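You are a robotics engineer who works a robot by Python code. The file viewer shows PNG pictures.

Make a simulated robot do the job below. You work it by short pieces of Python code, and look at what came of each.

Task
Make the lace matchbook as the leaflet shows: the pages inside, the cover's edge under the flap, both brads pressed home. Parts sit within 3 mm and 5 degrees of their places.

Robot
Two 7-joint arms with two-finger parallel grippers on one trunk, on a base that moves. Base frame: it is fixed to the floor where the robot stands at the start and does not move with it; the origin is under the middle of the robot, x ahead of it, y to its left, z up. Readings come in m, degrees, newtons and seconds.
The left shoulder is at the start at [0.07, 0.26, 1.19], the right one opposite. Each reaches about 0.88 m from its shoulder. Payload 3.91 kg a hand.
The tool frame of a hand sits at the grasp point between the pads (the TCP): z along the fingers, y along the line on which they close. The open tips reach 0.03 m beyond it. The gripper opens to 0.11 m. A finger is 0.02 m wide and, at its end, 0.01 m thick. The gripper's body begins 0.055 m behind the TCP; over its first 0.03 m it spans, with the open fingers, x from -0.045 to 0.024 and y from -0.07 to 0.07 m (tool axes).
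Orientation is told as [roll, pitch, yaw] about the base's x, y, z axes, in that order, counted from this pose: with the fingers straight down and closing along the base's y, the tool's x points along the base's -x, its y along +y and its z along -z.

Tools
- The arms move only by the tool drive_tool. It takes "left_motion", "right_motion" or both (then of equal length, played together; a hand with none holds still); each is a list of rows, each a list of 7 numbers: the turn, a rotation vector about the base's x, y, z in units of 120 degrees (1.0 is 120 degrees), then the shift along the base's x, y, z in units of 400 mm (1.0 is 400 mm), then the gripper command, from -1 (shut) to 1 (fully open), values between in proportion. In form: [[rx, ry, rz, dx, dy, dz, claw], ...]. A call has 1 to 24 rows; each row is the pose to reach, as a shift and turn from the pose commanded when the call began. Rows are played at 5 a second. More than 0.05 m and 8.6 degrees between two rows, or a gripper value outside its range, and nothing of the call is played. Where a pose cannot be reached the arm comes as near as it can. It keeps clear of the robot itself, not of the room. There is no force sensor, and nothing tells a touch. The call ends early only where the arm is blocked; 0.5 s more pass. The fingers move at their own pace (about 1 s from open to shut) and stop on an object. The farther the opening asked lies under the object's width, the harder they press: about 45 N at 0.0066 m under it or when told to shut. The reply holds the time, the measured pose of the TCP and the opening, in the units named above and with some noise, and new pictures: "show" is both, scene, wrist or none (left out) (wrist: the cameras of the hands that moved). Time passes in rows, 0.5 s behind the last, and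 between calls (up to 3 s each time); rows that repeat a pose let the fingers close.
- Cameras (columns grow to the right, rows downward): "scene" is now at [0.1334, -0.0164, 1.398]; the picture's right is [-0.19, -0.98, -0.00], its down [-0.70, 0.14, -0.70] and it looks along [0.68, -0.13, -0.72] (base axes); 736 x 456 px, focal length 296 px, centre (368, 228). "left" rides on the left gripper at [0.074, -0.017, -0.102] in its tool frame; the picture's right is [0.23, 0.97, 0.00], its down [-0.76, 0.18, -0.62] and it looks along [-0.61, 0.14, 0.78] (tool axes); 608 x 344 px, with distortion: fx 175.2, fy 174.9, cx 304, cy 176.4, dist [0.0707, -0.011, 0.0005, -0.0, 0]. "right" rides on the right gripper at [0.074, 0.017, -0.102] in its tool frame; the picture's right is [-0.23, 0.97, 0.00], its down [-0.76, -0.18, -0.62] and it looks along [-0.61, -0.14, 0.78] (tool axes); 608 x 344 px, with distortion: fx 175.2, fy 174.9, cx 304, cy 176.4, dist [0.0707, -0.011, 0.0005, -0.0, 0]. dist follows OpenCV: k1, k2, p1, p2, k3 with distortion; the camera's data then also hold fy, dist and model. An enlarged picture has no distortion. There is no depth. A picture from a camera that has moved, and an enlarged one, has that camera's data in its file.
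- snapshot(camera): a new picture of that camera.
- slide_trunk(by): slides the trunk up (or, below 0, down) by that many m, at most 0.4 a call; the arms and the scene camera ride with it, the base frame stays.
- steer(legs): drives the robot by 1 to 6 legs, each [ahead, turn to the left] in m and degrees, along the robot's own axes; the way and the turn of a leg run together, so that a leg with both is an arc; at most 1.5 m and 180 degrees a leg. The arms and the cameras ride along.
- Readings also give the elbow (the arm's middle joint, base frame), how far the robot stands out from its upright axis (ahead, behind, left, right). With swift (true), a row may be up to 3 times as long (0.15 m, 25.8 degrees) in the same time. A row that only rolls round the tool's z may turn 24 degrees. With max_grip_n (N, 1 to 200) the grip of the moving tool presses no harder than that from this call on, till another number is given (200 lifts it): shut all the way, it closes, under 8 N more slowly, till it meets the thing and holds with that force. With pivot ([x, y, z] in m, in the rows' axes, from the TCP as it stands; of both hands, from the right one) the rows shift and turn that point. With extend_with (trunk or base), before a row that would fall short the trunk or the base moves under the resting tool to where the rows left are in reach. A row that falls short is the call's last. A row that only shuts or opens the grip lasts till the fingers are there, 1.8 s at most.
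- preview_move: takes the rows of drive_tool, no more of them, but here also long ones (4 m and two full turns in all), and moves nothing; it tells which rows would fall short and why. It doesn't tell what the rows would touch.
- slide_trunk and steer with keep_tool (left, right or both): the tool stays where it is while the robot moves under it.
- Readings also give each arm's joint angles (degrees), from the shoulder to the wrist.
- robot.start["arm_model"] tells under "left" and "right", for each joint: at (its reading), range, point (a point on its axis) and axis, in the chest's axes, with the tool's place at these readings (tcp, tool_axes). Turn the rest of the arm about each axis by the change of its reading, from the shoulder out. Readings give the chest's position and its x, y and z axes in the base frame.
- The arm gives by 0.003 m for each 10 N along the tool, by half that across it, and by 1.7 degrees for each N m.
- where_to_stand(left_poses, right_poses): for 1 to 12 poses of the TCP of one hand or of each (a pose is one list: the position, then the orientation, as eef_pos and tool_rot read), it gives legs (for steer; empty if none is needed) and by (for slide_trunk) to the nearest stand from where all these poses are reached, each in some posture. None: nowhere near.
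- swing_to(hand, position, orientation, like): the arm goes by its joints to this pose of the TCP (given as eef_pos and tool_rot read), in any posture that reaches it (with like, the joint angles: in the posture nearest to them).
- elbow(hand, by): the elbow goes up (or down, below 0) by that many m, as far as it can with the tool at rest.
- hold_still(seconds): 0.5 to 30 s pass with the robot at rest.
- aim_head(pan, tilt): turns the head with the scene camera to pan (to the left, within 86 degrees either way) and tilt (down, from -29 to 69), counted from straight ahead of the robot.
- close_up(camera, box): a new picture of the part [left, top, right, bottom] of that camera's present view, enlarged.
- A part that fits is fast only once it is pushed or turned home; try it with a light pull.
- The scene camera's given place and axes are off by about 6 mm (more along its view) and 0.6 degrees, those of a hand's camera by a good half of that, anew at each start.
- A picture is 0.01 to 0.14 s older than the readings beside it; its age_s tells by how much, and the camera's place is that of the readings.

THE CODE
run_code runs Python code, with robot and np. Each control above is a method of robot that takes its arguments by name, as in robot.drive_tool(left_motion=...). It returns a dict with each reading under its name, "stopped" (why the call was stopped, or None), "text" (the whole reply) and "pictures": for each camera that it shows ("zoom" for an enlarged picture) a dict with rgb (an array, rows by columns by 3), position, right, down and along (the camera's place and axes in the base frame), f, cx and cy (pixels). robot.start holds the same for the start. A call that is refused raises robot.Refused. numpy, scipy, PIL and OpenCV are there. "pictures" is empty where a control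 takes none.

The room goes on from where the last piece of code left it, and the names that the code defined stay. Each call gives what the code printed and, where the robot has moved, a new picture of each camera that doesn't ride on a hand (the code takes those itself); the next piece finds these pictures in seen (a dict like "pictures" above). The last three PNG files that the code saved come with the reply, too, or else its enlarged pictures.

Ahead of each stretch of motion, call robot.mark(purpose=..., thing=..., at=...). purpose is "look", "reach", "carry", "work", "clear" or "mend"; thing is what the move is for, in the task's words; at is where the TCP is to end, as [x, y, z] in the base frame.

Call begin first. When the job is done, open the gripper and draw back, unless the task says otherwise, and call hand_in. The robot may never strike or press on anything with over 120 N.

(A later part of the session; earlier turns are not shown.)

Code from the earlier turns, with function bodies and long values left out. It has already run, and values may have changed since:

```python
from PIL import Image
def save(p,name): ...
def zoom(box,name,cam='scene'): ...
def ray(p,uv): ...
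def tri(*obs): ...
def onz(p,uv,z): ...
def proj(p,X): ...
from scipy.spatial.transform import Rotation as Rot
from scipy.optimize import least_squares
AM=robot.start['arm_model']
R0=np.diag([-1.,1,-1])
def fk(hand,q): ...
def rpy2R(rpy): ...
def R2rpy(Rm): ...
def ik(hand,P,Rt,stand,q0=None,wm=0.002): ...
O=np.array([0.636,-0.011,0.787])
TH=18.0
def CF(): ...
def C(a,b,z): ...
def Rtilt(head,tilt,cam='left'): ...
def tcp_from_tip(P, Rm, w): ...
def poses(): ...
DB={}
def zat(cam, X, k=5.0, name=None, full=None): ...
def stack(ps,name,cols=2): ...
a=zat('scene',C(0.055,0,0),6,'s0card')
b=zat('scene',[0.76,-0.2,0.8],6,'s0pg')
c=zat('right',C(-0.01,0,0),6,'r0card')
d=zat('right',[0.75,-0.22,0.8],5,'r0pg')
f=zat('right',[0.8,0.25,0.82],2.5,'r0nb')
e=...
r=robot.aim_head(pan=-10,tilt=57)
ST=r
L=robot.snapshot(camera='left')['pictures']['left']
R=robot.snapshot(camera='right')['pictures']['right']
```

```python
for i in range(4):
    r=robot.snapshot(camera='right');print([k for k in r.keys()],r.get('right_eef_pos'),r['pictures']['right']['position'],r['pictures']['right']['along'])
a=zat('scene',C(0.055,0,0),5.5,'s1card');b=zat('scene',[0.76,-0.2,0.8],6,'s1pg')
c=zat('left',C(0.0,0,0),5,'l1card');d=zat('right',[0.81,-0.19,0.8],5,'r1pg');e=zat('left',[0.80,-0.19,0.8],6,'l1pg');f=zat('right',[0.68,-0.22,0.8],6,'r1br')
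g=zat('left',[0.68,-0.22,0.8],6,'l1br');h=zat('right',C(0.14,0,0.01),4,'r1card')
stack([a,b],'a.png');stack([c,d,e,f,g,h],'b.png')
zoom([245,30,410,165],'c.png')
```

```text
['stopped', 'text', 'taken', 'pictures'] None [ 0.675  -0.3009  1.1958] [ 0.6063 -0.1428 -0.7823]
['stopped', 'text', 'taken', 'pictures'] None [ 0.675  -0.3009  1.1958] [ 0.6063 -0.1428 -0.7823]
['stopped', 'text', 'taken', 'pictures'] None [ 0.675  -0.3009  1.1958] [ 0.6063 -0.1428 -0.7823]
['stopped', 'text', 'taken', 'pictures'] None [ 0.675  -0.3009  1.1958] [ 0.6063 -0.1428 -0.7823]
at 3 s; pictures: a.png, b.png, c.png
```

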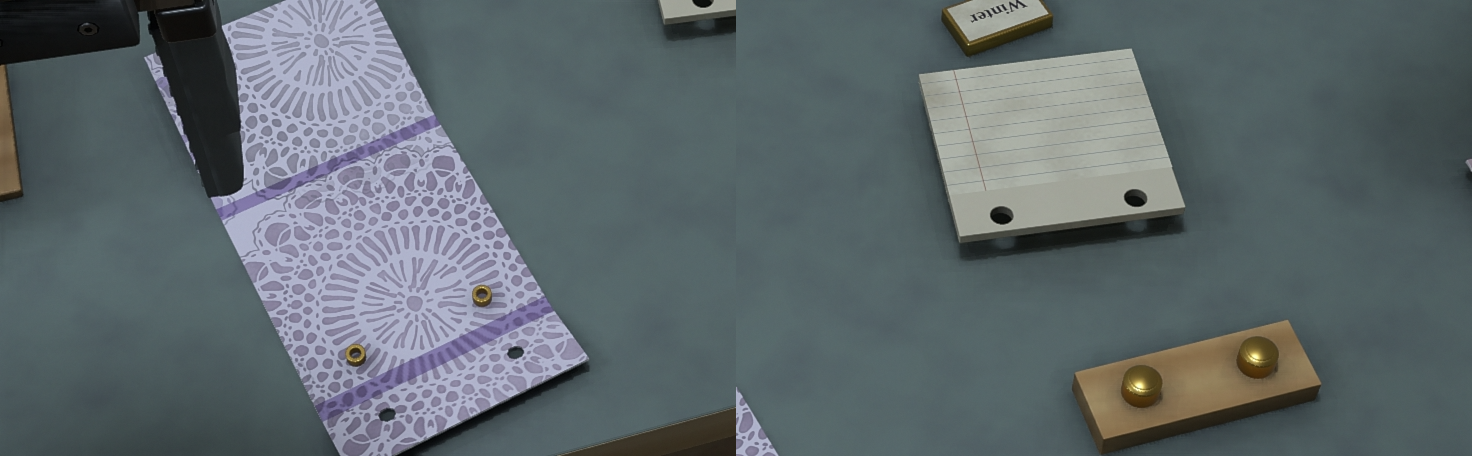

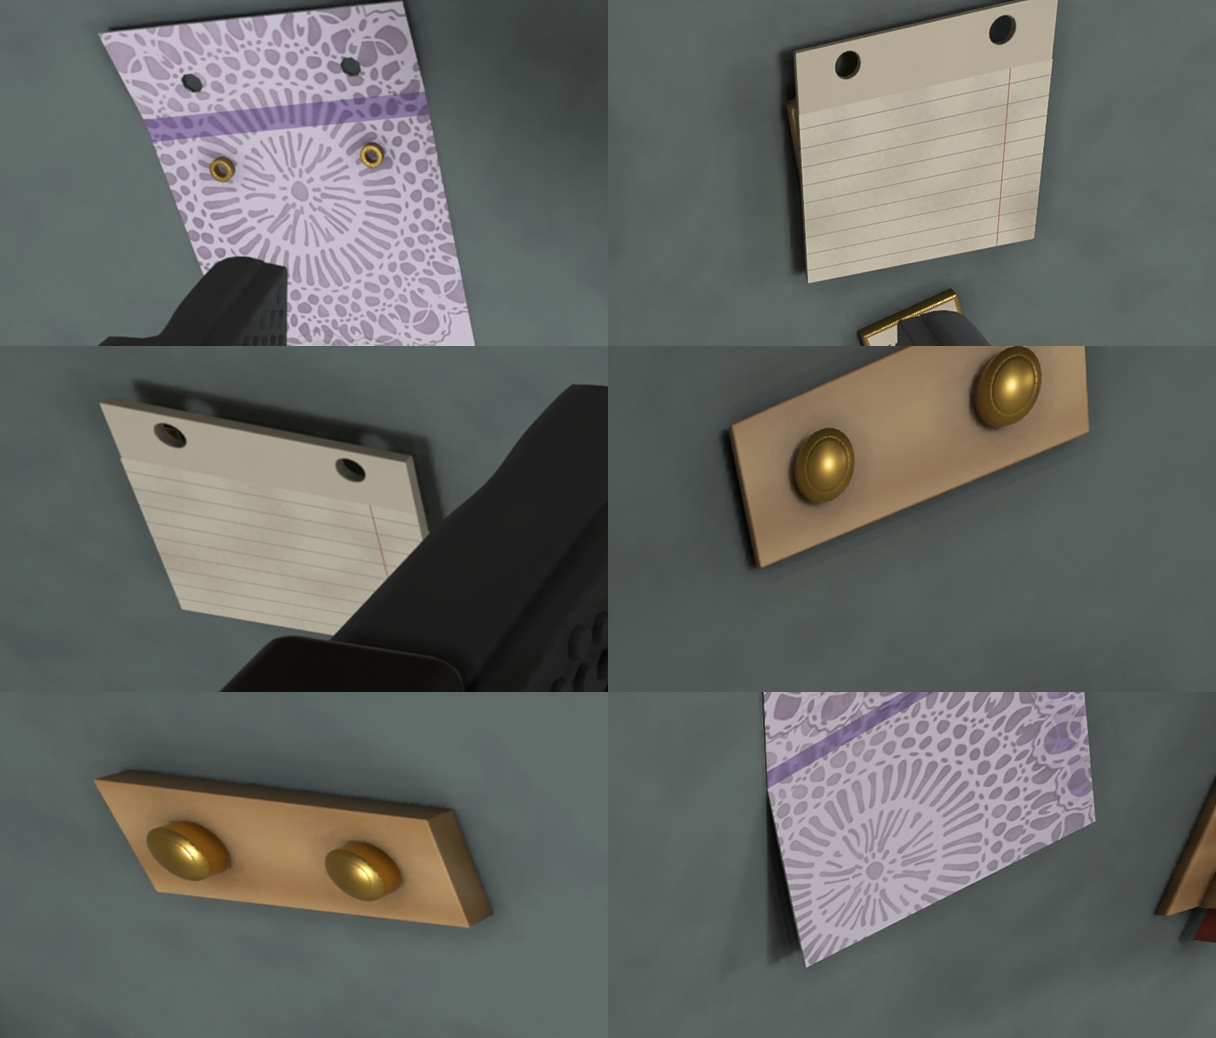

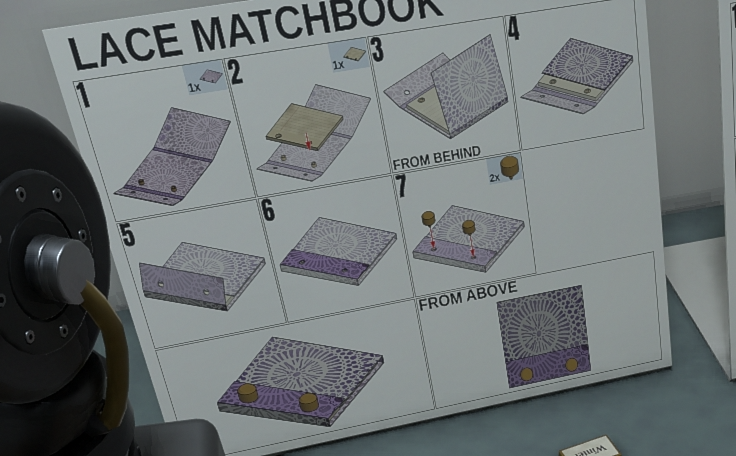

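```python
OBS=[]
def add(name,off=(0,0),sig=1.0,**pts):
    for k,v in pts.items(): OBS.append((name,k,(v[0]-off[0],v[1]-off[1]),sig))
add('s0card',postL=(350,320),postR=(469,270),holeL=(377,370),holeR=(498,318),flapL=(342,417),flapR=(564,319),covL=(164,79),covR=(364,9),ros1=(406,281),ros2=(326,67))
add('s0pg',(736,0),pgHL=(1014,213),pgHR=(1126,200),pgFL=(948,114),pgFR=(1126,94),pgNL=(979,231),pgNR=(1166,207),hNL=(1096,380),hNR=(1280,337),hFR=(1254,290),hFL=(1073,329))
add('r0card',postL=(413,153),postR=(229,243),holeL=(412,64),holeR=(219,163),flapR=(146,153),ros1=(302,230))
add('r0pg',(608,0),pgHR=(923,203),pgFR=(892,323),pgNR=(885,194),hFR=(821,101),hNR=(805,41))
add('l0card',(0,346),postL=(362,532),postR=(231,540),holeL=(342,476),holeR=(207,486),flapL=(385,443),ros1=(299,551))
add('s1card',postL=(355,353),postR=(482,294),holeL=(387,414),holeR=(515,352),flapR=(588,360),ros1=(414,303),ros2=(321,41),covL=(144,58))
add('s1pg',(736,0),pgHL=(1001,215),pgHR=(1135,198),pgFL=(919,74),pgFR=(1131,49),pgNL=(959,237),pgNR=(1184,207),hNL=(1101,441),hNR=(1321,384),hFR=(1288,321),hFL=(1074,374))
add('l1card',postL=(372,155),postR=(221,170),holeL=(350,66),holeR=(192,82),flapL=(403,2),flapR=(99,34),ros1=(300,190))
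add('r1pg',(608,0),pgHR=(847,65),pgHL=(1002,30),pgNR=(796,53),pgFR=(808,283),pgFL=(1035,238))
add('l1pg',(0,346),pgHR=(170,435),pgHL=(350,469),pgNR=(100,403),pgNL=(406,461),pgFR=(182,609))
add('r1br',(608,346),hNR=(732,427),hFR=(761,567),hFL=(1089,431))
add('l1br',(0,692),hNR=(95,780),hNL=(428,820),hFL=(469,927),hFR=(158,891))
add('r1card',(608,692),covR=(807,967),covL=(1095,821),ros2=(875,870))
CAL={c:np.zeros(6) for c in ('scene','left','right')}
def axes(p):
    M=np.c_[p['right'],p['down'],p['along']];u,_,vt=np.linalg.svd(M);return u@vt
def fix(p,cal=None):
    e=(cal or CAL)[p['cam']];M=axes(p);q=dict(p);M2=M@Rot.from_rotvec(e[3:]).as_matrix()
    q['position']=np.array(p['position'])+M@e[:3];q['right'],q['down'],q['along']=M2.T;return q
def bundle(extra=None,verbose=True):
    global CAL,PT
    names=sorted({o[1] for o in OBS});names=[n for n in names if sum(o[1]==n for o in OBS)>1]
    X0=[tri(*[(fix(DB[o[0]]),o[2]) for o in OBS if o[1]==n])[0] for n in names]
    cams=['scene','left','right'];ob=[o for o in OBS if o[1] in names]
    pri=np.r_[[.004,.004,.006],[.007]*3,[.0023,.0023,.0035],[.004]*3,[.0023,.0023,.0035],[.004]*3]
    def f(x):
        cal={c:x[6*i:6*i+6] for i,c in enumerate(cams)};P=dict(zip(names,x[18:].reshape(-1,3)))
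        F={n:fix(DB[n],cal) for n in {o[0] for o in ob}}
        res=[(proj(F[o[0]],P[o[1]])-o[2])/o[3] for o in ob]
        ex=extra(cal,P) if extra else []
        return np.r_[np.concatenate(res),x[:18]/pri,ex]
    s=least_squares(f,np.r_[np.concatenate([CAL[c] for c in cams]),np.ravel(X0)],x_scale=0.001,loss='soft_l1',f_scale=2)
    CAL={c:s.x[6*i:6*i+6] for i,c in enumerate(cams)};PT=dict(zip(names,s.x[18:].reshape(-1,3)))
    sd=np.sqrt(np.diag(np.linalg.inv(s.jac.T@s.jac)))
    res=s.fun[:2*len(ob)].reshape(-1,2)
    print('rms',np.sqrt((res**2).mean()),[(o[0],o[1],r.round(1)) for o,r in zip(ob,res) if np.abs(r).max()>2.2])
    for i,c in enumerate(cams): print(c,(CAL[c][:3]*1000).round(1),np.degrees(CAL[c][3:]).round(2),'sd',(sd[6*i:6*i+3]*1000).round(1))
    if verbose:
        for i,n in enumerate(names): print(n,PT[n],(sd[18+3*i:21+3*i]*1000).round(1))
bundle()
dist=lambda a,b:np.linalg.norm(PT[a]-PT[b])*1000
print(dist('postL','postR'),dist('holeL','holeR'),dist('pgHL','pgHR'),'pgW',dist('pgNL','pgNR'),dist('pgFL','pgFR'),'pgL',dist('pgNL','pgFL'),dist('pgNR','pgFR'),'cardW',dist('flapL','flapR'),dist('covL','covR'))
```

```text
rms 0.7017771299960328 [('r0pg', 'hNR', array([0.7, 2.5])), ('l1pg', 'pgHL', array([-0.1,  2.7]))]
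scene [ 2.4  1.4 -2.8] [0.   0.15 0.18] sd [1.9 2.1 1.5]
left [-2.1  0.6  3.8] [ 0.36 -0.6  -0.14] sd [1.8 1.7 1.8]
right [ 2.1 -0.3 -4. ] [-0.14  0.29 -0.24] sd [1.9 1.7 1.9]
covL [0.7691 0.0867 0.82  ] [1.6 1.9 2.2]
covR [ 0.8012 -0.0103  0.82  ] [1.6 1.9 2.2]
flapL [0.5672 0.0203 0.8073] [1.6 1.9 2.1]
flapR [ 0.5985 -0.0765  0.8077] [1.5 1.9 2. ]
hFL [ 0.683  -0.1713  0.8099] [1.6 1.9 1.9]
hFR [ 0.6924 -0.2611  0.8095] [1.5 1.9 2. ]
hNL [ 0.6514 -0.1741  0.8097] [1.6 2.  2. ]
hNR [ 0.661  -0.2644  0.8093] [1.6 1.9 1.9]
holeL [0.5911 0.0039 0.8033] [1.5 1.9 2. ]
holeR [ 0.6086 -0.0492  0.8031] [1.5 1.9 2. ]
pgFL [ 0.8418 -0.1418  0.8172] [1.7 1.9 2.3]
pgFR [ 0.8405 -0.2366  0.8162] [1.6 1.9 2.2]
pgHL [ 0.7595 -0.1595  0.8166] [1.5 1.9 2. ]
pgHR [ 0.7586 -0.2159  0.8163] [1.5 1.9 2. ]
pgNL [ 0.7515 -0.1403  0.816 ] [1.7 1.9 2.2]
pgNR [ 0.7503 -0.2344  0.8162] [1.5 1.9 2. ]
postL [0.6194 0.0131 0.8034] [1.5 1.9 2.1]
postR [ 0.6366 -0.0403  0.8038] [1.5 1.9 2.1]
ros1 [ 0.6396 -0.0131  0.7996] [1.5 1.9 2.1]
ros2 [0.7694 0.0108 0.8135] [1.6 1.9 2.2]
56.062633254388366 55.94285991542076 56.41597180204068 pgW 94.17640982485953 94.8287423562754 pgL 90.33556057414913 90.22298324931562 cardW 101.73004611850918 102.14127129624457
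at 3 s; pictures: none, as the robot has not moved
```

```python
def camT(hand):
    s=1 if hand=='right' else -1
    return np.array([0.074,0.017*s,-0.102])
# tool->camera rotation from the start pictures (tool_rot 0)
def toolpose(p):
    h=p['cam'];M=axes(p);Rm=M@RC[h].T;return np.array(p['position'])-Rm@TC[h],Rm
def nomRC(s):
    al=np.array([-0.074,-0.017*s,0.095]);return al
RC={};TC={}
for h,n in (('left','l0card'),('right','r0card')):
    RC[h]=R0.T@axes(DB[n]);TC[h]=camT(h)
    print(h,RC[h].T)
for h,n in (('left','l1card'),('right','r1card')): print((R0.T@axes(DB[n])).T)
```

```text
left [[ 0.2266  0.974   0.0022]
 [-0.7606  0.1783 -0.6243]
 [-0.6084  0.1398  0.7812]]
right [[-0.2277  0.9737  0.0003]
 [-0.7621 -0.1781 -0.6225]
 [-0.6061 -0.142   0.7826]]
[[ 0.2266  0.974  -0.0002]
 [-0.7629  0.1773 -0.6218]
 [-0.6055  0.1411  0.7832]]
[[-0.2286  0.9735  0.0006]
 [-0.7617 -0.1785 -0.6229]
 [-0.6063 -0.1428  0.7823]]
at 3 s; pictures: none, as the robot has not moved
```

```python
from scipy.spatial.transform import Slerp
for h,s in (('left',-1),('right',1)):
    rr=np.array([-0.2273*s,0.9738,0]);al=np.array([-0.6066,-0.1416*s,0.7823]);dn=np.cross(al,rr)
    u,_,vt=np.linalg.svd(np.c_[rr,dn,al]);RC[h]=u@vt
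O=np.array([0.628,-0.0136,0.798]);TH=18.1
CMD={'left':[np.array([0.5782,0.0917,1.0362]),rpy2R([0,0,0]),0.11],'right':[np.array([0.7492,-0.3186,1.0932]),rpy2R([0,0,0]),0.11]}
LOG=[]
def seg(A,B,n,ease=True):
    out=[];sl=Slerp([0,1],Rot.from_matrix([A[1],B[1]]))
    for i in range(1,n+1):
        s=i/n
        if ease: s=0.5*s+0.5*(0.5-0.5*np.cos(np.pi*s))
        out.append([A[0]+(B[0]-A[0])*s,sl(s).as_matrix(),A[2]+(B[2]-A[2])*s])
    return out
def nrows(A,B,v=0.035,w=6.0):
    return int(max(1,np.ceil(np.linalg.norm(B[0]-A[0])/v),np.ceil(np.degrees(Rot.from_matrix(B[1]@A[1].T).magnitude())/w)))
def rows(hand,path):
    P0,Rr,_=CMD[hand]
    return [[*(Rot.from_matrix(Rm@Rr.T).as_rotvec()/np.radians(120)).tolist(),*((P-P0)/0.4).tolist(),float(np.clip(w/0.055-1,-1,1))] for P,Rm,w in path]
def pad(left,right):
    if left and right:
        n=max(len(left),len(right));left=left+[left[-1]]*(n-len(left));right=right+[right[-1]]*(n-len(right))
    kw={}
    if left: kw['left_motion']=rows('left',left)
    if right: kw['right_motion']=rows('right',right)
    return kw
def prev(left=None,right=None):
    print(robot.preview_move(**pad(left,right))['text'])
def report(r):
    for h in ('left','right'):
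        Rm=rpy2R(r[h+'_tool_rot'])
        print(h,np.array(r[h+'_eef_pos']),'err mm',((np.array(r[h+'_eef_pos'])-CMD[h][0])*1000).round(1),'deg',np.degrees(Rot.from_matrix(Rm@CMD[h][1].T).as_rotvec()).round(1),'open',r[h+'_opening'],np.array(r[h+'_joint angles']),'elb',np.array(r[h+'_elbow']).round(2))
    print('t',r['time'],'chest',r['chest position'],'stopped',r['stopped'])
def go(left=None,right=None,**k):
    global ST
    r=robot.drive_tool(**pad(left,right),**k)
    if left: CMD['left']=list(left[-1])
    if right: CMD['right']=list(right[-1])
    ST=r;LOG.append((r,{h:list(CMD[h]) for h in CMD}));report(r)
    if r['stopped']: print(r['text'])
    return r
def bez(A,M,B,n):
    out=seg(A,B,n)
    for i,o in enumerate(out):
        s=(i+1)/n;s=0.5*s+0.5*(0.5-0.5*np.cos(np.pi*s));o[0]=(1-s)**2*A[0]+2*s*(1-s)*np.array(M)+s*s*B[0]
    return out
PG=np.array([0.796,-0.1883,0.8163])
Bp=[PG+[0,0,0.03+0.03],rpy2R([0,0,-0.7]),0.11]
pr=bez(CMD['right'],Bp[0]+[0,0,0.13],Bp,11)
Rh=Rtilt(-45,42,'right');Hh=[tcp_from_tip(C(0.02,0.012,0.007),Rh,0),Rh,0.0]
Wl=[Hh[0]+CF()@np.array([-0.085,0.10,0.065]),Rh,0.0]
print(Wl[0],R2rpy(Rh),nrows(CMD['left'],Wl))
pl=seg(CMD['left'],Wl,14)
prev(pl,pr)
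st=(0.2025,0,0,1.19);q=AM['left']['at']
for P,Rm,w in pl[1::3]+[Wl,Hh]:
    q,e,er,pts=ik('left',P,Rm,st,q);print(q.round(0),round(e,1),round(er,1),pts[3].round(2),pts[4].round(2))
for h,t in ((-35,35),(-20,32),(-45,38)):
    Rm=Rtilt(h,t,'right');q2,e,er,pts=ik('left',tcp_from_tip(C(-0.055,0.03,0.001),Rm,0.03),Rm,st,q);print(h,t,q2.round(0),round(e,1),round(er,1),pts[3].round(2),pts[4].round(2))
```

```text
[0.5201 0.0784 0.899 ] [-42.    0.   63.1] 13
left hand would fall short: row 6, 7, 8, 9, 10, 11, 12, 13, 14 (row 6: joint 4 at its end (1 is at the shoulder); short by 0.005 m and 2.0 degrees; the last pose is in reach with the trunk moved by 0.1 m; with extend_with the robot looks for a place from which the rows are in reach)
[ 123.   14. -109.  134.  -58.   13. -145.] 0.0 0.0 [0.59 0.32 1.39] [0.55 0.12 1.29]
[ 120.   13. -111.  143.  -56.   -6. -125.] 0.0 0.0 [0.6  0.32 1.37] [0.52 0.13 1.25]
[ 134.  -10. -147.  144.  -13.  -29. -113.] 18.1 4.1 [0.56 0.18 1.43] [0.52 0.12 1.2 ]
[ 125.  -23. -147.  144.  -25.  -49.  -80.] 37.1 6.2 [0.57 0.1  1.36] [0.49 0.08 1.14]
[ 113.  -23. -147.  144.  -41.  -62.  -60.] 43.4 8.3 [0.6 0.1 1.3] [0.47 0.08 1.1 ]
[ 113.  -23. -147.  144.  -41.  -62.  -60.] 43.4 8.3 [0.6 0.1 1.3] [0.47 0.08 1.1 ]
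[  88.   -2. -124.  123.  -68.  -61.  -81.] 0.0 0.0 [0.65 0.22 1.16] [0.54 0.05 1.05]
-35 35 [  94.  -23. -128.  128.  -84.  -45.  -38.] 0.2 0.1 [0.61 0.09 1.19] [ 0.45 -0.01  1.06]
-20 32 [  94.  -23. -124.  123.  -84.  -34.  -30.] 2.0 1.1 [0.61 0.09 1.2 ] [ 0.46 -0.03  1.07]
-45 38 [  94.  -23. -132.  130.  -80.  -55.  -45.] 0.0 0.0 [0.61 0.09 1.2 ] [0.45 0.01 1.05]
at 3 s; pictures: scene
```

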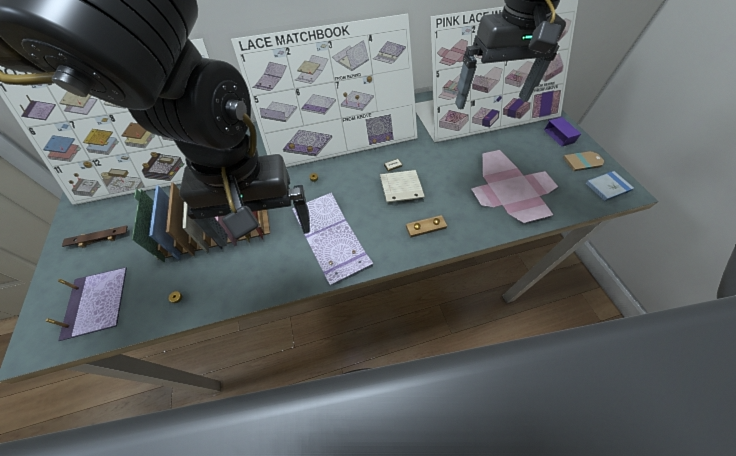

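```python
def sweep(hand,P,Rt,stand,seed,j=0,vals=range(-20,131,15),show=True):
    x,y,h,z=stand;Pc=np.array(P)-[x,y,z];m=AM[hand];lo,hi=np.array(m['range']).T;out=[];q=np.array(seed,float)
    for v in vals:
        def f(qq):
            p,r,_=fk(hand,np.insert(qq,j,v));return np.r_[(p-Pc)*10,Rot.from_matrix(r@Rt.T).as_rotvec()*2]
        l2,h2=np.delete(lo,j),np.delete(hi,j);l2[-1]=-400;h2[-1]=400
        s=least_squares(f,np.clip(np.delete(q,j),l2+.5,h2-.5),bounds=(l2,h2),max_nfev=60)
        qq=np.insert(s.x,j,v)
        if s.cost<1e-5:
            q=qq;pts=fk(hand,qq)[2];out.append(qq)
            if show: print('    ',qq.round(0),'margin',np.minimum(qq-lo,hi-qq).min().round(),'elb',(pts[3]+[x,y,z]).round(2))
    return out
for z in (1.26,):
    st=(0.2025,0,0,z)
    for n,P,h,t,w in [('wait',C(-0.03,0.11,0.07),-60,42,0),('hold',C(0.02,0.012,0.007),-60,42,0),('fl',C(-0.055,0.03,0.001),-35,35,0.03),('fl45',C(-0.055,0.04,0.001),-45,38,0.03),('end',C(0.005,0.035,0.008),-70,50,0.03)]:
        Rm=Rtilt(h,t,'right');print(z,n);sweep('left',tcp_from_tip(P,Rm,w),Rm,st,[80,5,-116,121,-67,-68,-96],vals=range(110,9,-15))
```

```text
1.26 wait
     [  65.   35. -112.  140.  -21.  -70. -170.] margin 2.0 elb [0.56 0.46 1.11]
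     [  50.   33.  -85.  141.  -65.  -69. -146.] margin 3.0 elb [0.53 0.44 1.05]
1.26 hold
     [  80.   12. -135.  116.   -6.  -57. -155.] margin 12.0 elb [0.64 0.32 1.17]
     [  65.   22. -113.  115.  -17.  -58. -170.] margin 2.0 elb [0.59 0.38 1.1 ]
     [  50.   26.  -93.  115.  -25.  -59. -183.] margin -11.0 elb [0.54 0.4  1.03]
     [  35.   25.  -73.  115.  -31.  -61. -196.] margin -24.0 elb [0.48 0.39 0.97]
     [  20.   20.  -52.  115.  -38.  -64. -211.] margin -39.0 elb [0.41 0.36 0.92]
1.26 fl
     [  80.  -19. -131.  117.  -84.  -55.  -49.] margin 0.0 elb [0.61 0.12 1.18]
     [  35.   16.  -91.  120.    9.  -94. -202.] margin -30.0 elb [0.49 0.34 0.95]
     [  20.   12.  -64.  119.  -38.  -95. -183.] margin -11.0 elb [0.41 0.31 0.91]
1.26 fl45
     [  80.  -15. -134.  121.  -78.  -64.  -59.] margin 6.0 elb [0.62 0.14 1.18]
     [  35.   21.  -90.  123.   -2.  -86. -200.] margin -28.0 elb [0.48 0.37 0.96]
     [  20.   14.  -59.  122.  -64.  -87. -169.] margin 3.0 elb [0.42 0.32 0.91]
1.26 end
     [  65.   28. -123.  119.   13.  -48. -199.] margin -27.0 elb [0.58 0.42 1.1 ]
     [  50.   33. -101.  119.   -1.  -47. -207.] margin -35.0 elb [0.52 0.44 1.04]
     [  35.   33.  -79.  119.  -14.  -48. -214.] margin -42.0 elb [0.47 0.44 0.99]
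     [  20.   29.  -57.  119.  -27.  -49. -221.] margin -49.0 elb [0.41 0.42 0.94]
at 3 s; pictures: none, as the robot has not moved
```

```python
for z in (1.19,1.25):
    st=(0.2025,0,0,z)
    for n,P,h,t,w in [('wait',C(-0.01,0.12,0.07),-60,42,0),('hold',C(0.02,0.012,0.007),-60,42,0),('fl',C(-0.055,0.03,0.001),-35,35,0.03),('fl45',C(-0.055,0.04,0.001),-50,40,0.03),('end',C(0.005,0.035,0.008),-70,50,0.03)]:
        Rm=Rtilt(h,t,'left');print(z,n);sweep('left',tcp_from_tip(P,Rm,w),Rm,st,[50,26,-93,115,-25,-59,0],vals=range(20,100,15))
```

```text
1.19 wait
1.19 hold
     [ 50.  21. -73. 123. -70. -61.  28.] margin 14.0 elb [0.56 0.37 0.96]
     [ 65.  22. -94. 124. -54. -59.  34.] margin 20.0 elb [0.6  0.37 1.03]
     [  80.   17. -115.  124.  -38.  -58.   40.] margin 20.0 elb [0.63 0.34 1.11]
     [  95.    5. -137.  125.  -18.  -56.   48.] margin 10.0 elb [0.65 0.28 1.2 ]
1.19 fl
     [  20.    9.  -63.  128.  -14. -106.  -28.] margin 9.0 elb [0.41 0.29 0.84]
     [  35.   13.  -84.  128.   12. -106.  -31.] margin 9.0 elb [0.49 0.32 0.88]
     [  50.   12. -105.  128.   37. -107.  -33.] margin 8.0 elb [0.56 0.31 0.94]
     [  65.    4. -126.  128.   65. -108.  -36.] margin 7.0 elb [0.61 0.26 1.01]
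1.19 fl45
     [ 20.  18. -67. 133.  -2. -93. -47.] margin 11.0 elb [0.41 0.35 0.85]
     [ 35.  21. -88. 133.  19. -93. -46.] margin 11.0 elb [0.48 0.36 0.89]
     [  50.   19. -108.  133.   39.  -93.  -45.] margin 11.0 elb [0.55 0.35 0.95]
     [  65.   11. -130.  133.   63.  -92.  -44.] margin 11.0 elb [0.6  0.31 1.01]
1.19 end
     [ 20.  19. -36. 128. -70. -56. -15.] margin 14.0 elb [0.42 0.36 0.86]
     [ 35.  30. -62. 128. -46. -54. -11.] margin 16.0 elb [0.48 0.43 0.92]
     [ 50.  34. -84. 128. -29. -54.  -9.] margin 16.0 elb [0.53 0.44 0.98]
     [  65.   33. -106.  129.  -13.  -53.   -6.] margin 15.0 elb [0.57 0.44 1.04]
     [  80.   26. -129.  129.    6.  -53.   -3.] margin 15.0 elb [0.62 0.4  1.11]
1.25 wait
     [ 50.  37. -81. 141. -62. -64.  29.] margin 3.0 elb [0.52 0.47 1.05]
     [  65.   39. -105.  140.  -33.  -65.   18.] margin 4.0 elb [0.55 0.47 1.11]
     [  80.   33. -134.  140.    4.  -66.    2.] margin 4.0 elb [0.59 0.45 1.17]
1.25 hold
     [ 20.  18. -49. 116. -44. -65. -27.] margin 28.0 elb [0.42 0.36 0.91]
     [ 35.  25. -70. 116. -37. -62. -12.] margin 28.0 elb [0.49 0.39 0.96]
     [ 50.  26. -90. 117. -29. -60.  -0.] margin 27.0 elb [0.54 0.4  1.02]
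     [  65.   22. -110.  117.  -21.  -58.   12.] margin 27.0 elb [0.59 0.38 1.09]
     [  80.   13. -132.  117.  -10.  -57.   26.] margin 15.0 elb [0.64 0.32 1.16]
1.25 fl
     [ 20.  12. -65. 121. -31. -96.  -9.] margin 19.0 elb [0.41 0.31 0.9 ]
     [ 35.  16. -90. 121.  10. -96. -23.] margin 19.0 elb [0.49 0.33 0.94]
     [  50.   11. -116.  120.   50.  -97.  -37.] margin 18.0 elb [0.55 0.3  1.  ]
1.25 fl45
     [ 20.  11. -54. 123. -84. -84.  23.] margin 0.0 elb [0.42 0.31 0.9 ]
     [ 35.  23. -87. 125. -10. -82. -18.] margin 19.0 elb [0.48 0.38 0.96]
     [  50.   13. -124.  124.   74.  -84.  -66.] margin 10.0 elb [0.55 0.32 1.  ]
     [  80.  -12. -133.  124.  -76.  -69.  113.] margin 8.0 elb [0.63 0.16 1.17]
1.25 end
     [ 20.  28. -55. 120. -31. -50. -39.] margin 24.0 elb [0.41 0.42 0.93]
     [ 35.  33. -77. 120. -17. -49. -32.] margin 24.0 elb [0.47 0.44 0.98]
     [ 50.  34. -99. 120.  -4. -48. -25.] margin 24.0 elb [0.52 0.44 1.03]
     [  65.   29. -121.  120.   10.  -49.  -19.] margin 24.0 elb [0.58 0.42 1.09]
     [  80.   16. -147.  120.   30.  -50.   -9.] margin 0.0 elb [0.63 0.35 1.16]
at 3 s; pictures: none, as the robot has not moved
```

```python
st=(0.2025,0,0,1.25)
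Rw=Rtilt(-60,35,'left');Wl=[tcp_from_tip(C(0.01,0.115,0.075),Rw,0),Rw,0.11]
print(Wl[0],R2rpy(Rw))
qs=sweep('left',Wl[0],Rw,st,[50,26,-93,115,-25,-59,0],vals=range(50,96,10))
qw=qs[2];q0=np.array(AM['left']['at'])
for s in np.linspace(0,1,11):
    p,Rm,pts=fk('left',q0+(qw-q0)*s);b=np.array([st[0],0,st[3]]);p=p+b
    print(round(s,1),p.round(3),'tips',(p+Rm@[0,0.06,0.03]).round(3),(p+Rm@[0,-0.06,0.03]).round(3),'cam',(p+Rm@TC['left']).round(2),'elb',(pts[3]+b).round(2))
```

```text
[0.5951 0.1048 0.9033] [  35.     0.  -131.9]
     [ 60.  31. -82. 138. -81. -53.  51.] margin 3.0 elb [0.57 0.43 1.08]
     [ 70.  31. -96. 137. -68. -54.  50.] margin 7.0 elb [0.59 0.43 1.13]
     [  80.   29. -111.  137.  -53.  -55.   48.] margin 7.0 elb [0.61 0.42 1.18]
     [  90.   25. -127.  137.  -36.  -55.   45.] margin 7.0 elb [0.63 0.4  1.23]
0.0 [0.578 0.093 1.097] tips [0.578 0.153 1.067] [0.578 0.033 1.067] cam [0.5  0.08 1.2 ] elb [0.62 0.33 1.37]
0.1 [0.587 0.088 1.073] tips [0.566 0.142 1.038] [0.609 0.03  1.047] cam [0.52 0.05 1.18] elb [0.63 0.34 1.35]
0.2 [0.594 0.083 1.049] tips [0.555 0.123 1.011] [0.635 0.035 1.028] cam [0.54 0.03 1.16] elb [0.63 0.35 1.33]
0.3 [0.599 0.079 1.027] tips [0.548 0.099 0.987] [0.655 0.048 1.008] cam [0.57 0.03 1.14] elb [0.63 0.36 1.31]
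0.4 [0.602 0.077 1.006] tips [0.547 0.072 0.968] [0.665 0.066 0.986] cam [0.6  0.03 1.12] elb [0.63 0.37 1.29]
0.5 [0.604 0.076 0.986] tips [0.553 0.047 0.954] [0.666 0.087 0.962] cam [0.62 0.05 1.11] elb [0.63 0.37 1.27]
0.6 [0.605 0.077 0.967] tips [0.566 0.028 0.944] [0.657 0.106 0.936] cam [0.64 0.07 1.09] elb [0.63 0.38 1.25]
0.7 [0.604 0.08  0.95 ] tips [0.586 0.017 0.936] [0.639 0.121 0.909] cam [0.65 0.11 1.07] elb [0.63 0.39 1.23]
0.8 [0.603 0.086 0.933] tips [0.608 0.019 0.93 ] [0.617 0.129 0.884] cam [0.64 0.15 1.04] elb [0.62 0.4  1.22]
0.9 [0.6   0.094 0.918] tips [0.629 0.034 0.923] [0.593 0.131 0.862] cam [0.62 0.18 1.01] elb [0.62 0.41 1.2 ]
1.0 [0.595 0.105 0.903] tips [0.644 0.061 0.913] [0.571 0.126 0.844] cam [0.59 0.21 0.98] elb [0.61 0.42 1.18]
at 3 s; pictures: none, as the robot has not moved
```

```python
Wl=[tcp_from_tip(C(0.015,0.135,0.075),Rw,0),Rw,0.11]
robot.mark(purpose='reach',thing='cover',at=Wl[0].tolist())
r=robot.slide_trunk(by=0.06)
for h in CMD: CMD[h][0]=CMD[h][0]+[0,0,0.06]
report(r)
r=robot.swing_to(hand='left',position=Wl[0].tolist(),orientation=R2rpy(Rw).tolist(),like=[72,33,-102,138,-55,-55,45])
CMD['left']=list(Wl);report(r)
pr=bez(CMD['right'],Bp[0]+[0,0,0.14],Bp,10)
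prev(None,pr)
```

```text
left [0.5777 0.0921 1.0956] err mm [-0.5  0.4 -0.6] deg [ 0.   0.  -0.1] open 0.11 [ 109.3   14.8  -87.4  130.   -83.5   19.  -153.3] elb [0.62 0.32 1.37]
right [ 0.7475 -0.319   1.1516] err mm [-1.7 -0.4 -1.6] deg [ 0.   0.  -0.1] open 0.1099 [ 124.    35.2 -116.3   92.5  -83.7   27.   142.4] elb [ 0.55 -0.45  1.42]
t 4.5 chest [0.2017, -0.0013, 1.2498] stopped None
left [0.5933 0.1255 0.903 ] err mm [-0.3  0.1 -0.3] deg [-0.1 -0.1  0.2] open 0.11 [  75.1   35.5 -104.2  138.7  -56.5  -53.8   43.6] elb [0.59 0.45 1.16]
right [ 0.7473 -0.3188  1.1521] err mm [-1.9 -0.2 -1.1] deg [ 0.   0.  -0.1] open 0.1099 [ 124.3   35.1 -116.3   92.2  -84.    27.3  142.2] elb [ 0.55 -0.45  1.42]
t 8.7 chest [0.202, 0.0003, 1.2475] stopped None
every row is in reach
at 9 s; pictures: scene
```

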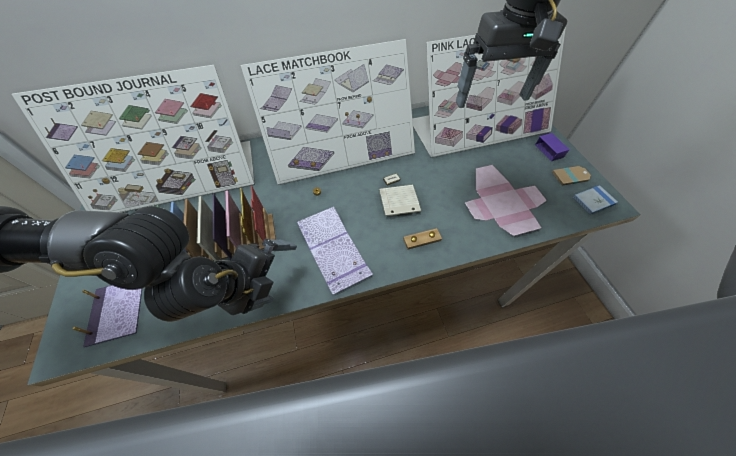

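```python
CMD['right'][0]=np.array([0.7478,-0.3188,1.1523])
robot.mark(purpose='reach',thing='pages',at=(PG+[0,0,0.026]).tolist())
pr=bez(CMD['right'],Bp[0]+[0,0,0.14],Bp,10)
pl=seg(CMD['left'],[Wl[0],Rw,0.06],10)
r=go(pl,pr)
R=robot.snapshot(camera='right')['pictures']['right'];L=robot.snapshot(camera='left')['pictures']['left']
a=zat('right',PG,2.2,'r2pg');b=zat('left',C(0.0,0,0),3.5,'l2card');c=zat('right',[0.675,-0.218,0.82],3,'r2br');d=zat('left',C(0.13,0,0.01),3,'l2cov')
stack([R,L,a,b,c,d],'a.png')
e=zat('scene',C(0.06,0,0),5,'s2card');f=zat('scene',PG+[-0.04,0,0.0],5,'s2pg');stack([e,f],'b.png')
for n in ('r2pg','l2card'):
    P,Rm=toolpose(DB[n]);print(n,P,R2rpy(Rm))
```

```text
left [0.5934 0.1255 0.9029] err mm [-0.2  0.1 -0.4] deg [-0.   0.1 -0. ] open 0.0599 [  74.8   35.7 -104.   138.5  -56.3  -53.7   42.8] elb [0.59 0.45 1.16]
right [ 0.7968 -0.1884  0.8768] err mm [ 0.8 -0.1  0.5] deg [-0.2  0.1 -0.1] open 0.1099 [  92.2   15.5 -120.4   74.6  -61.8    9.5  151.5] elb [ 0.64 -0.34  1.24]
t 11.2 chest [0.2018, 0.0008, 1.2492] stopped None
r2pg [ 0.7973 -0.1874  0.8773] [-0.249  -0.0835 -0.6741]
l2card [0.5936 0.1268 0.9024] [  35.0303    0.0312 -131.9485]
at 11 s; pictures: scene, a.png, b.png
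```

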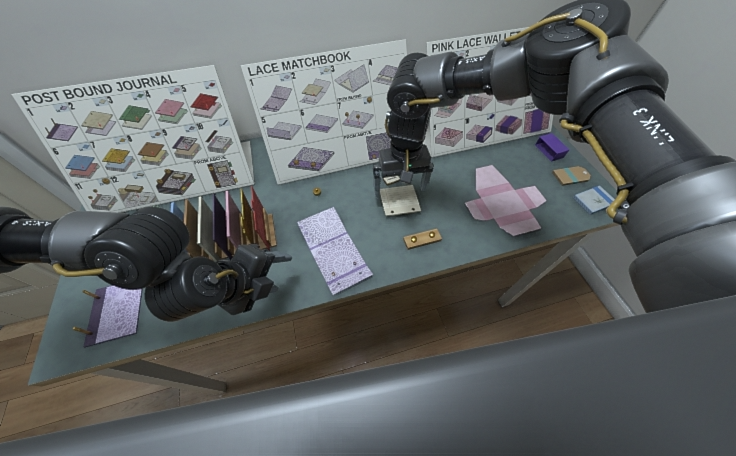

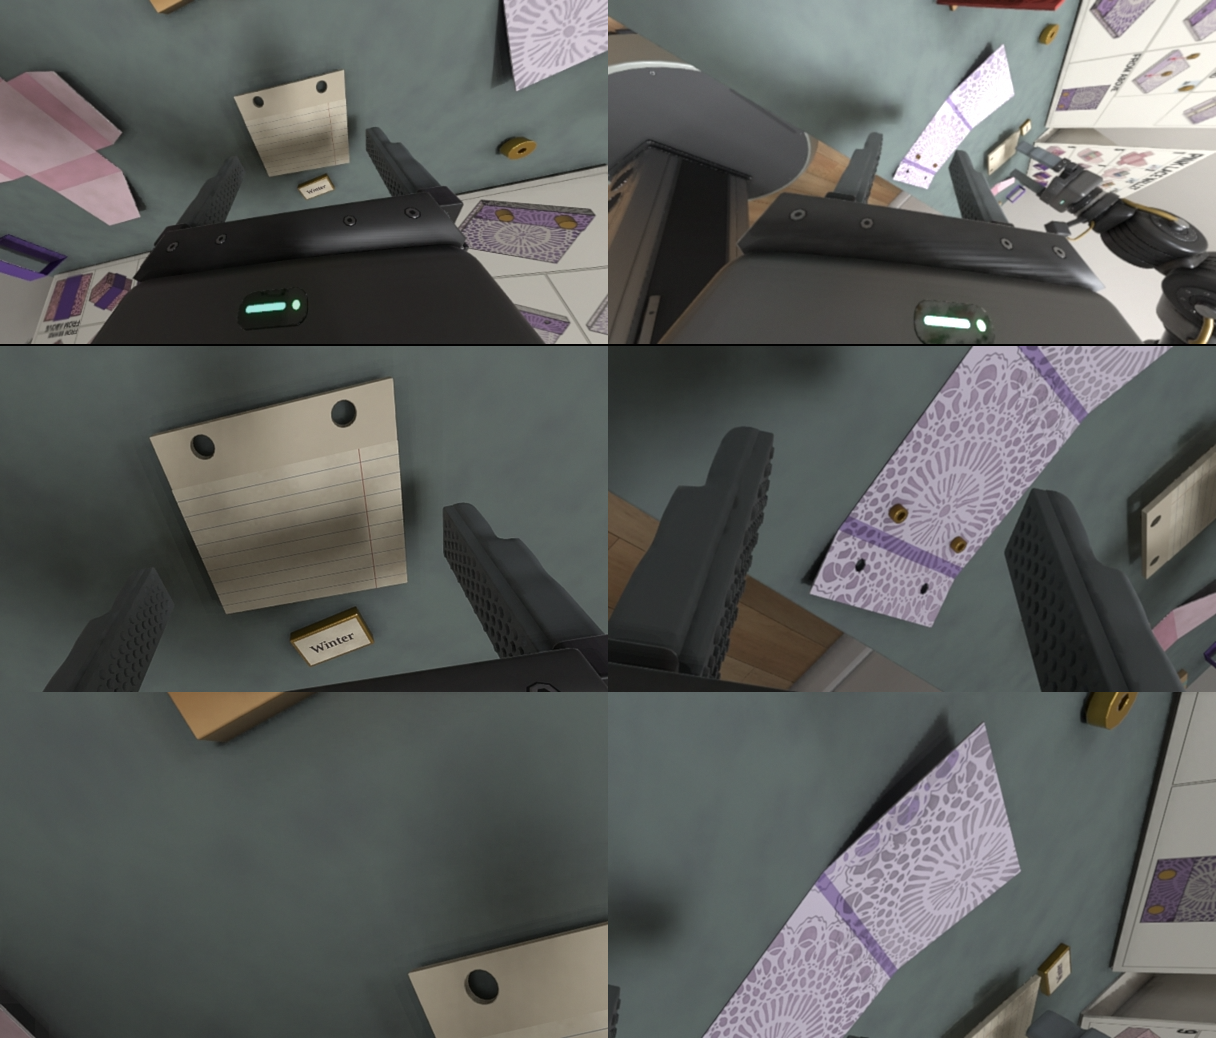

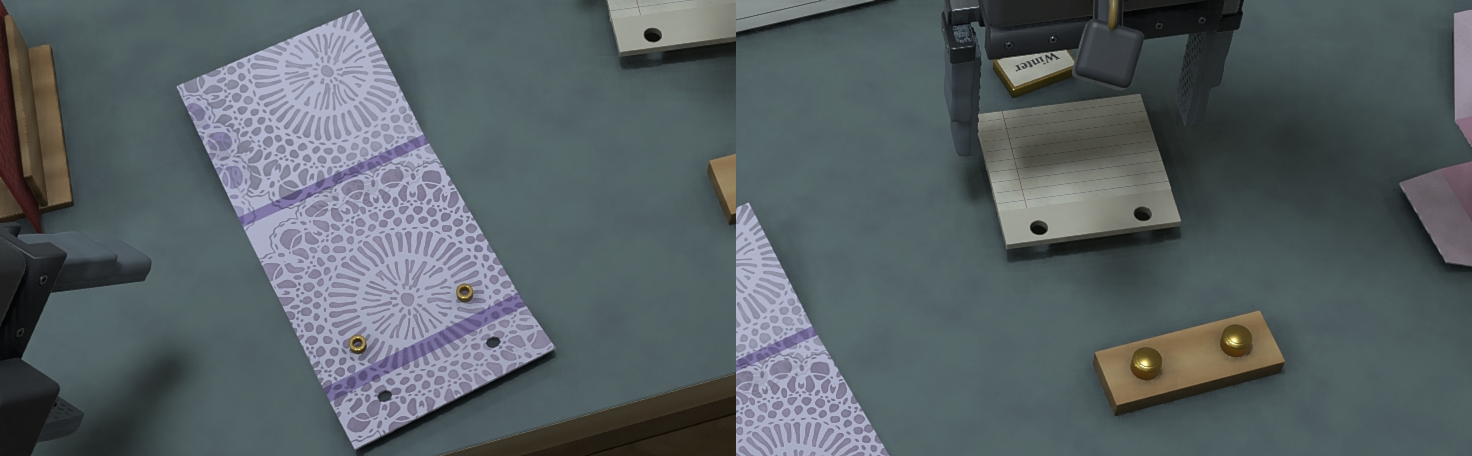

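```python
def TP(h,v): return CMD[h][0]+CMD[h][1]@np.array(v)
a=zat('right',TP('right',[0,0.058,0.024]),5,'r2fL');b=zat('right',TP('right',[0,-0.058,0.024]),5,'r2fR')
c=zat('left',TP('left',[0,0.033,0.024]),5,'l2fA');d=zat('left',TP('left',[0,-0.033,0.024]),5,'l2fB')
e=zat('left',PG+[0,0,0.012],6,'l2pg');f=zat('right',PG+[-0.04,0,0],3.5,'r2pgN')
stack([a,b,c,d,e,f],'a.png')
for n,h,w in (('r2fL','right',.055),('r2fR','right',-.055),('l2fA','left',.03),('l2fB','left',-.03)):
    P,Rm=toolpose(DB[n]);print(n,[proj(fix(DB[n]),P+Rm@np.array([x,w,0.03])).round() for x in (0.01,-0.01)])
```

```text
r2fL [array([259., 120.]), array([260., 228.])]
r2fR [array([294., 113.]), array([341., 202.])]
l2fA [array([328.,  92.]), array([286., 189.])]
l2fB [array([343.,  93.]), array([329., 202.])]
at 11 s; pictures: a.png
```

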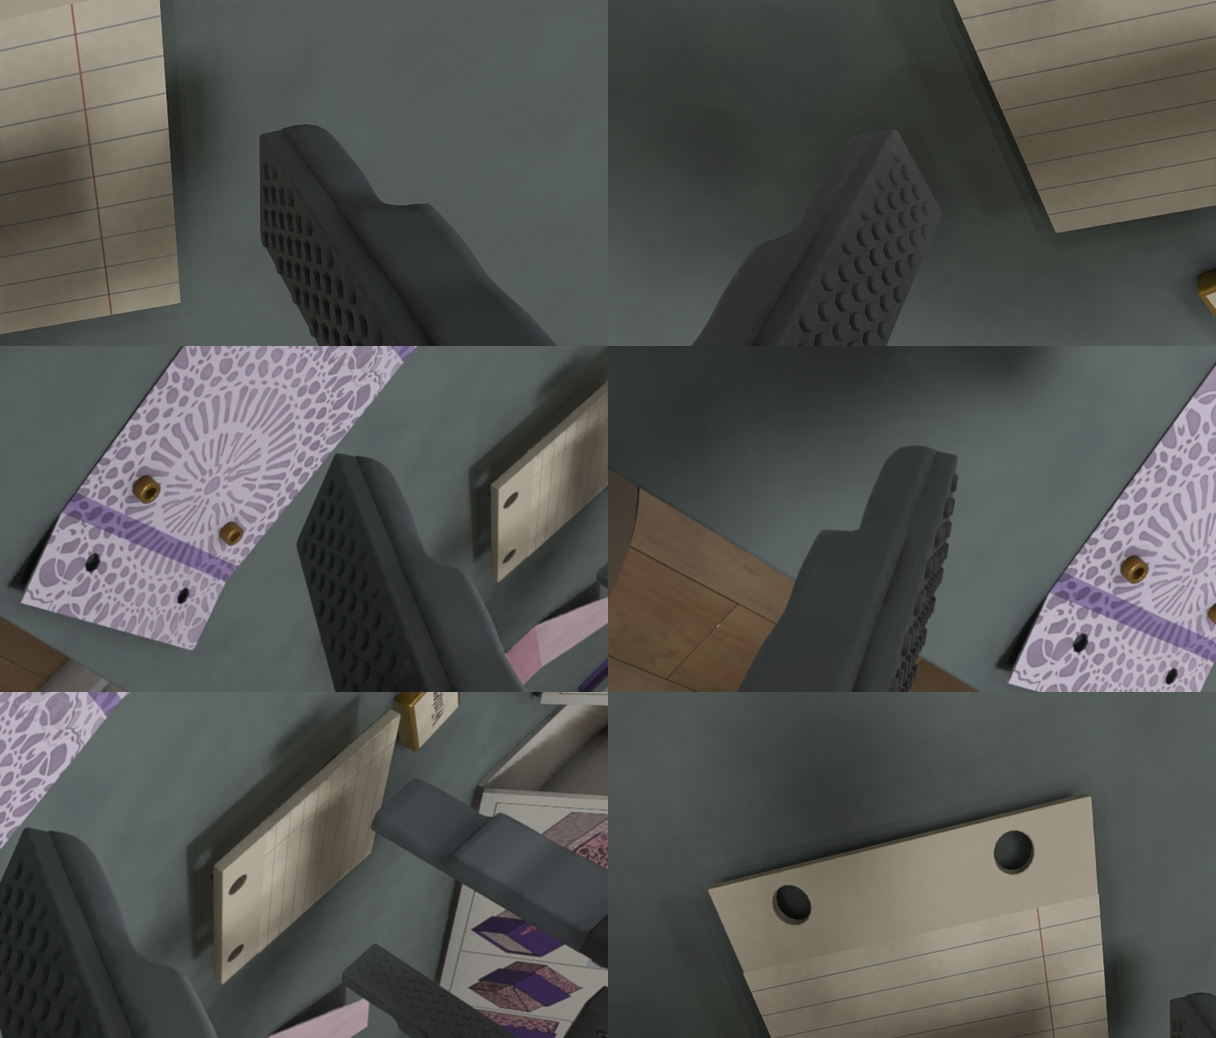

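```python
add('r2pg',(0,346),pgHR=(202,446),pgHL=(343.5,413),pgNR=(150,437.5),pgNL=(392.5,378.5),pgFL=(407,583),pgFR=(226,613.5))
add('r2pgN',(608,692),pgHR=(792.5,904.5),pgHL=(1013.5,852.5),pgNR=(708.5,889.5),pgNL=(1091,796.5))
add('r2fL',pgFL=(180.5,302.5));add('r2fR',(608,0),pgFR=(1056,232.5))
add('l2fA',(0,346),postL=(150,491.5),postR=(235,535.5),holeL=(93,563),holeR=(183,595.5),flapL=(22.5,602),flapR=(193,650),ros1=(212,484.5))
add('l2cov',(608,692),covL=(983,724),covR=(1021,870),ros2=(967,873))
add('l2pg',(0,692),pgNL=(220,869),pgNR=(222,983),pgHL=(238,885),pgHR=(236,953),pgFL=(400,714))
add('s2card',postL=(358,343),postR=(464,291),holeL=(385,395),holeR=(493,342),flapL=(355,450),flapR=(554,350),covL=(177,87),covR=(359,10),ros1=(407,298),ros2=(327,71))
add('s2pg',(736,0),pgHL=(1038.5,228),pgHR=(1143,213.5),pgFR=(1141,95),pgNL=(1007,246),pgNR=(1181,221),hNL=(1115,402),hNR=(1283,360),hFR=(1260,311),hFL=(1094,353))
# finger corners: (picture, hand, picture giving that hand's pose, sign x, sign y, opening, uv)
FOB=[('r2fL','right','r2fL',1,1,.11,(261,134)),('r2fL','right','r2fL',-1,1,.11,(262,243)),('r2fR','right','r2fR',1,-1,.11,(287,128)),('r2fR','right','r2fR',-1,-1,.11,(334,212)),
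 ('l2fA','left','l2fA',1,1,.06,(336,108)),('l2fA','left','l2fA',-1,1,.06,(297,199)),('l2fB','left','l2fB',1,-1,.06,(349,109)),
 ('l2pg','right','r2fL',-1,-1,.11,(376,252)),('l2pg','right','r2fL',1,-1,.11,(342,284))]
def vkey(n): return (DB[n]['cam'],)+tuple(np.round(DB[n]['position'],5))
VP={};FP=np.array([0.01,0.0,0.03])
def pert(p,v):
    # perturb about a point 0.12 m in front of the camera
    q=dict(p);M=axes(p);Rv=Rot.from_rotvec(v[3:]).as_matrix();c=np.array(p['position'])+M[:,2]*(0.12 if p['cam']!='scene' else 0)
    q['position']=c+Rv@(np.array(p['position'])-c)+v[:3];q['right'],q['down'],q['along']=(Rv@M).T;return q
def F(n):
    p=DB[n];return fix(pert(p,VP.get(vkey(n),np.zeros(6))))
def bundle(show=None):
    global CAL,PT,VP,FP
    names=sorted({o[1] for o in OBS});names=[n for n in names if len({vkey(o[0]) for o in OBS if o[1]==n})>1]
    X0=[PT[n] if n in PT else tri(*[(fix(DB[o[0]]),o[2]) for o in OBS if o[1]==n])[0] for n in names]
    cams=['scene','left','right'];ob=[o for o in OBS if o[1] in names]
    pics=sorted({o[0] for o in ob}|{o[0] for o in FOB}|{o[2] for o in FOB});keys=sorted({vkey(n) for n in pics});nv=len(keys);ki={n:keys.index(vkey(n)) for n in pics}
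    pri=np.r_[[.004,.004,.006],[.007]*3,[.0023,.0023,.0035],[.004]*3,[.0023,.0023,.0035],[.004]*3]
    vpri=np.tile(np.r_[[.0006]*3,[.0018]*3],nv)
    idx={n:[i for i,o in enumerate(ob) if o[0]==n] for n in pics};pi=np.array([names.index(o[1]) for o in ob]);UV=np.array([o[2] for o in ob]);SG=np.array([o[3] for o in ob])
    cache={}
    def cam(n,x):
        k=(n,x[18+6*ki[n]:24+6*ki[n]].tobytes(),x[6*cams.index(DB[n]['cam']):6*cams.index(DB[n]['cam'])+6].tobytes())
        if k not in cache:
            pp=pert(DB[n],x[18+6*ki[n]:24+6*ki[n]]);cache[k]=(fix(pp,{c:x[6*i:6*i+6] for i,c in enumerate(cams)}),toolpose(pp) if pp['cam']!='scene' else None)
        return cache[k]
    def f(x):
        fp=x[18+6*nv:21+6*nv];P=x[21+6*nv:].reshape(-1,3);res=np.zeros((len(ob),2))
        for n in pics:
            if idx[n]:
                c=cam(n,x)[0];d=P[pi[idx[n]]]-c['position'];z=d@c['along']
                res[idx[n]]=np.c_[c['cx']+c['f']*(d@c['right'])/z,c['cy']+c['f']*(d@c['down'])/z]-UV[idx[n]]
        fr=[]
        for n,h,m,sx,sy,w,uv in FOB:
            Pt,Rm=cam(m,x)[1];fr.append((proj(cam(n,x)[0],Pt+Rm@np.array([sx*fp[0],sy*(w/2+fp[1]),fp[2]]))-uv)/1.5)
        return np.r_[(res/SG[:,None]).ravel(),np.ravel(fr),x[:18]/pri,x[18:18+6*nv]/vpri,(fp-[.01,0,.03])/[.001,.0005,.002]]
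    x0=np.r_[np.concatenate([CAL[c] for c in cams]),np.concatenate([VP.get(k,np.zeros(6)) for k in keys]),FP,np.ravel(X0)]
    s=least_squares(f,x0,x_scale=0.001,loss='soft_l1',f_scale=2,max_nfev=15)
    CAL={c:s.x[6*i:6*i+6] for i,c in enumerate(cams)};VP={k:s.x[18+6*i:24+6*i] for i,k in enumerate(keys)};FP=s.x[18+6*nv:21+6*nv];PT=dict(zip(names,s.x[21+6*nv:].reshape(-1,3)))
    sd=np.sqrt(np.diag(np.linalg.inv(s.jac.T@s.jac)));res=s.fun[:2*len(ob)].reshape(-1,2)
    print('rms',np.sqrt((res**2).mean()),[(o[0],o[1],r.round(1)) for o,r in zip(ob,res) if np.abs(r).max()>2.2],'fing',s.fun[2*len(ob):2*len(ob)+2*len(FOB)].round(1))
    for i,c in enumerate(cams): print(c,(CAL[c][:3]*1000).round(1),np.degrees(CAL[c][3:]).round(2),'sd',(sd[6*i:6*i+3]*1000).round(1))
    print('FP',FP,sd[18+6*nv:21+6*nv],'view pert rms',np.sqrt((np.array(list(VP.values()))**2).mean(0)))
    for i,n in enumerate(names):
        if show is None or n in show: print(n,PT[n],(sd[21+6*nv+3*i:24+6*nv+3*i]*1000).round(1))
import time;t0=time.time();bundle();print(time.time()-t0)
print(dist('postL','postR'),dist('holeL','holeR'),dist('pgHL','pgHR'),'pgW',dist('pgNL','pgNR'),dist('pgFL','pgFR'),'pgL',dist('pgNL','pgFL'),dist('pgNR','pgFR'))
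P,Rm=toolpose(pert(DB['r2pg'],VP[vkey('r2pg')]));print(P,R2rpy(Rm))
for n in ('pgNL','pgNR','pgFL','pgFR','pgHL','pgHR'):print(n,Rm.T@(PT[n]-P))
print('thick',tri((F('l2pg'),(214,173)),(F('s2pg'),(1008-736,250))),tri((F('l1pg'),(413,456-346)),(F('s1pg'),(961-736,242))))
```

```text
rms 0.5974218226006591 [('s2pg', 'hNL', array([0.6, 3.6]))] fing [ 0.2  0.2  0.2 -2.  -0.3 -0.2 -0.5  1.   0.  -0.9 -1.1  0.3  0.7  0.3
  0.5 -0.   1.  -1.5]
scene [ 2.3  2.3 -1.8] [0.03 0.23 0.19] sd [1.9 1.8 1.6]
left [-4.3 -1.5  0.9] [ 0.03 -0.34  0.09] sd [0.3 0.7 1.1]
right [ 2.9 -1.9 -4. ] [-0.1  0.2 -0.3] sd [0.4 0.8 1. ]
FP [0.0098 0.0006 0.0289] [0.0001 0.0002 0.0011] view pert rms [0.0002 0.0001 0.0003 0.0004 0.0008 0.0005]
covL [0.767  0.0849 0.8207] [0.6 0.6 1.1]
covR [ 0.7989 -0.0115  0.8208] [0.6 0.5 1.1]
flapL [0.5659 0.0193 0.8083] [0.5 0.5 1.1]
flapR [ 0.5972 -0.0773  0.8086] [0.5 0.4 1.1]
hFL [ 0.6811 -0.1717  0.8114] [0.5 0.4 1.1]
hFR [ 0.6904 -0.2609  0.8111] [0.5 0.5 1.1]
hNL [ 0.6498 -0.1744  0.8112] [0.6 0.6 1.3]
hNR [ 0.6592 -0.2641  0.8108] [0.5 0.5 1.1]
holeL [0.5902 0.003  0.8036] [0.5 0.5 1. ]
holeR [ 0.6076 -0.0501  0.8036] [0.5 0.4 1. ]
pgFL [ 0.839  -0.1425  0.8185] [0.6 0.5 1.1]
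pgFR [ 0.8372 -0.2366  0.8185] [0.7 0.5 1.2]
pgHL [ 0.7569 -0.16    0.8185] [0.5 0.4 1.1]
pgHR [ 0.7559 -0.2159  0.8185] [0.5 0.4 1.1]
pgNL [ 0.7498 -0.141   0.8171] [0.5 0.4 1.1]
pgNR [ 0.7479 -0.2345  0.8181] [0.5 0.5 1.1]
postL [0.6184 0.0121 0.8041] [0.5 0.4 1. ]
postR [ 0.6355 -0.0411  0.8045] [0.5 0.4 1. ]
ros1 [ 0.6386 -0.0139  0.8001] [0.5 0.4 1. ]
ros2 [0.7675 0.0096 0.8143] [0.6 0.5 1.1]
2.807380437850952
55.89182705510168 55.818253637448294 55.93080954066785 pgW 93.53806352865978 94.12757952316431 pgL 89.24238215700505 89.38505022055828
[ 0.7972 -0.1874  0.8769] [-0.2365 -0.0847 -0.6551]
pgNL [0.048  0.0461 0.0595]
pgNR [ 0.0489 -0.0474  0.0589]
pgFL [-0.0412  0.0456  0.0582]
pgFR [-0.0405 -0.0485  0.0586]
pgHL [0.0407 0.0272 0.0582]
pgHR [ 0.0411 -0.0287  0.0584]
thick (array([ 0.7498, -0.1419,  0.8134]), [0.4, 0.4]) (array([ 0.7517, -0.1424,  0.8114]), [0.1, 0.1])
at 11 s; pictures: none, as the robot has not moved
```

```python
print('riser',onz(F('r1pg'),(789-608,103),0.814),onz(F('r1pg'),(800-608,175),0.814))
G=[CMD['right'][0]+[-0.0036,-0.001,-0.0343],rpy2R([0,0,-1.1]),0.104]
r=go(None,seg(CMD['right'],G,4))
a=zat('right',PG,2.0,'r3pg');b=zat('right',TP('right',[0,0.052,0.026]),6,'r3fL');c=zat('right',TP('right',[0,-0.052,0.026]),6,'r3fR');d=zat('left',PG+[0,0.04,0.0],6,'l3pg')
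stack([a,b,c,d],'a.png')
```

```text
riser [ 0.7653 -0.2379  0.814 ] [ 0.7931 -0.2358  0.814 ]
left [0.5934 0.1254 0.903 ] err mm [-0.2 -0.  -0.3] deg [-0.   0.1 -0. ] open 0.0599 [  74.8   35.7 -104.   138.5  -56.3  -53.7   42.8] elb [0.59 0.45 1.16]
right [ 0.7925 -0.1894  0.8431] err mm [ 0.1 -0.1  1.1] deg [-0.2  0.  -0.1] open 0.1044 [  88.4   15.  -120.7   72.2  -59.9    7.4  150.8] elb [ 0.64 -0.33  1.22]
t 12.8 chest [0.2017, 0.0007, 1.2492] stopped None
at 13 s; pictures: scene, a.png
```

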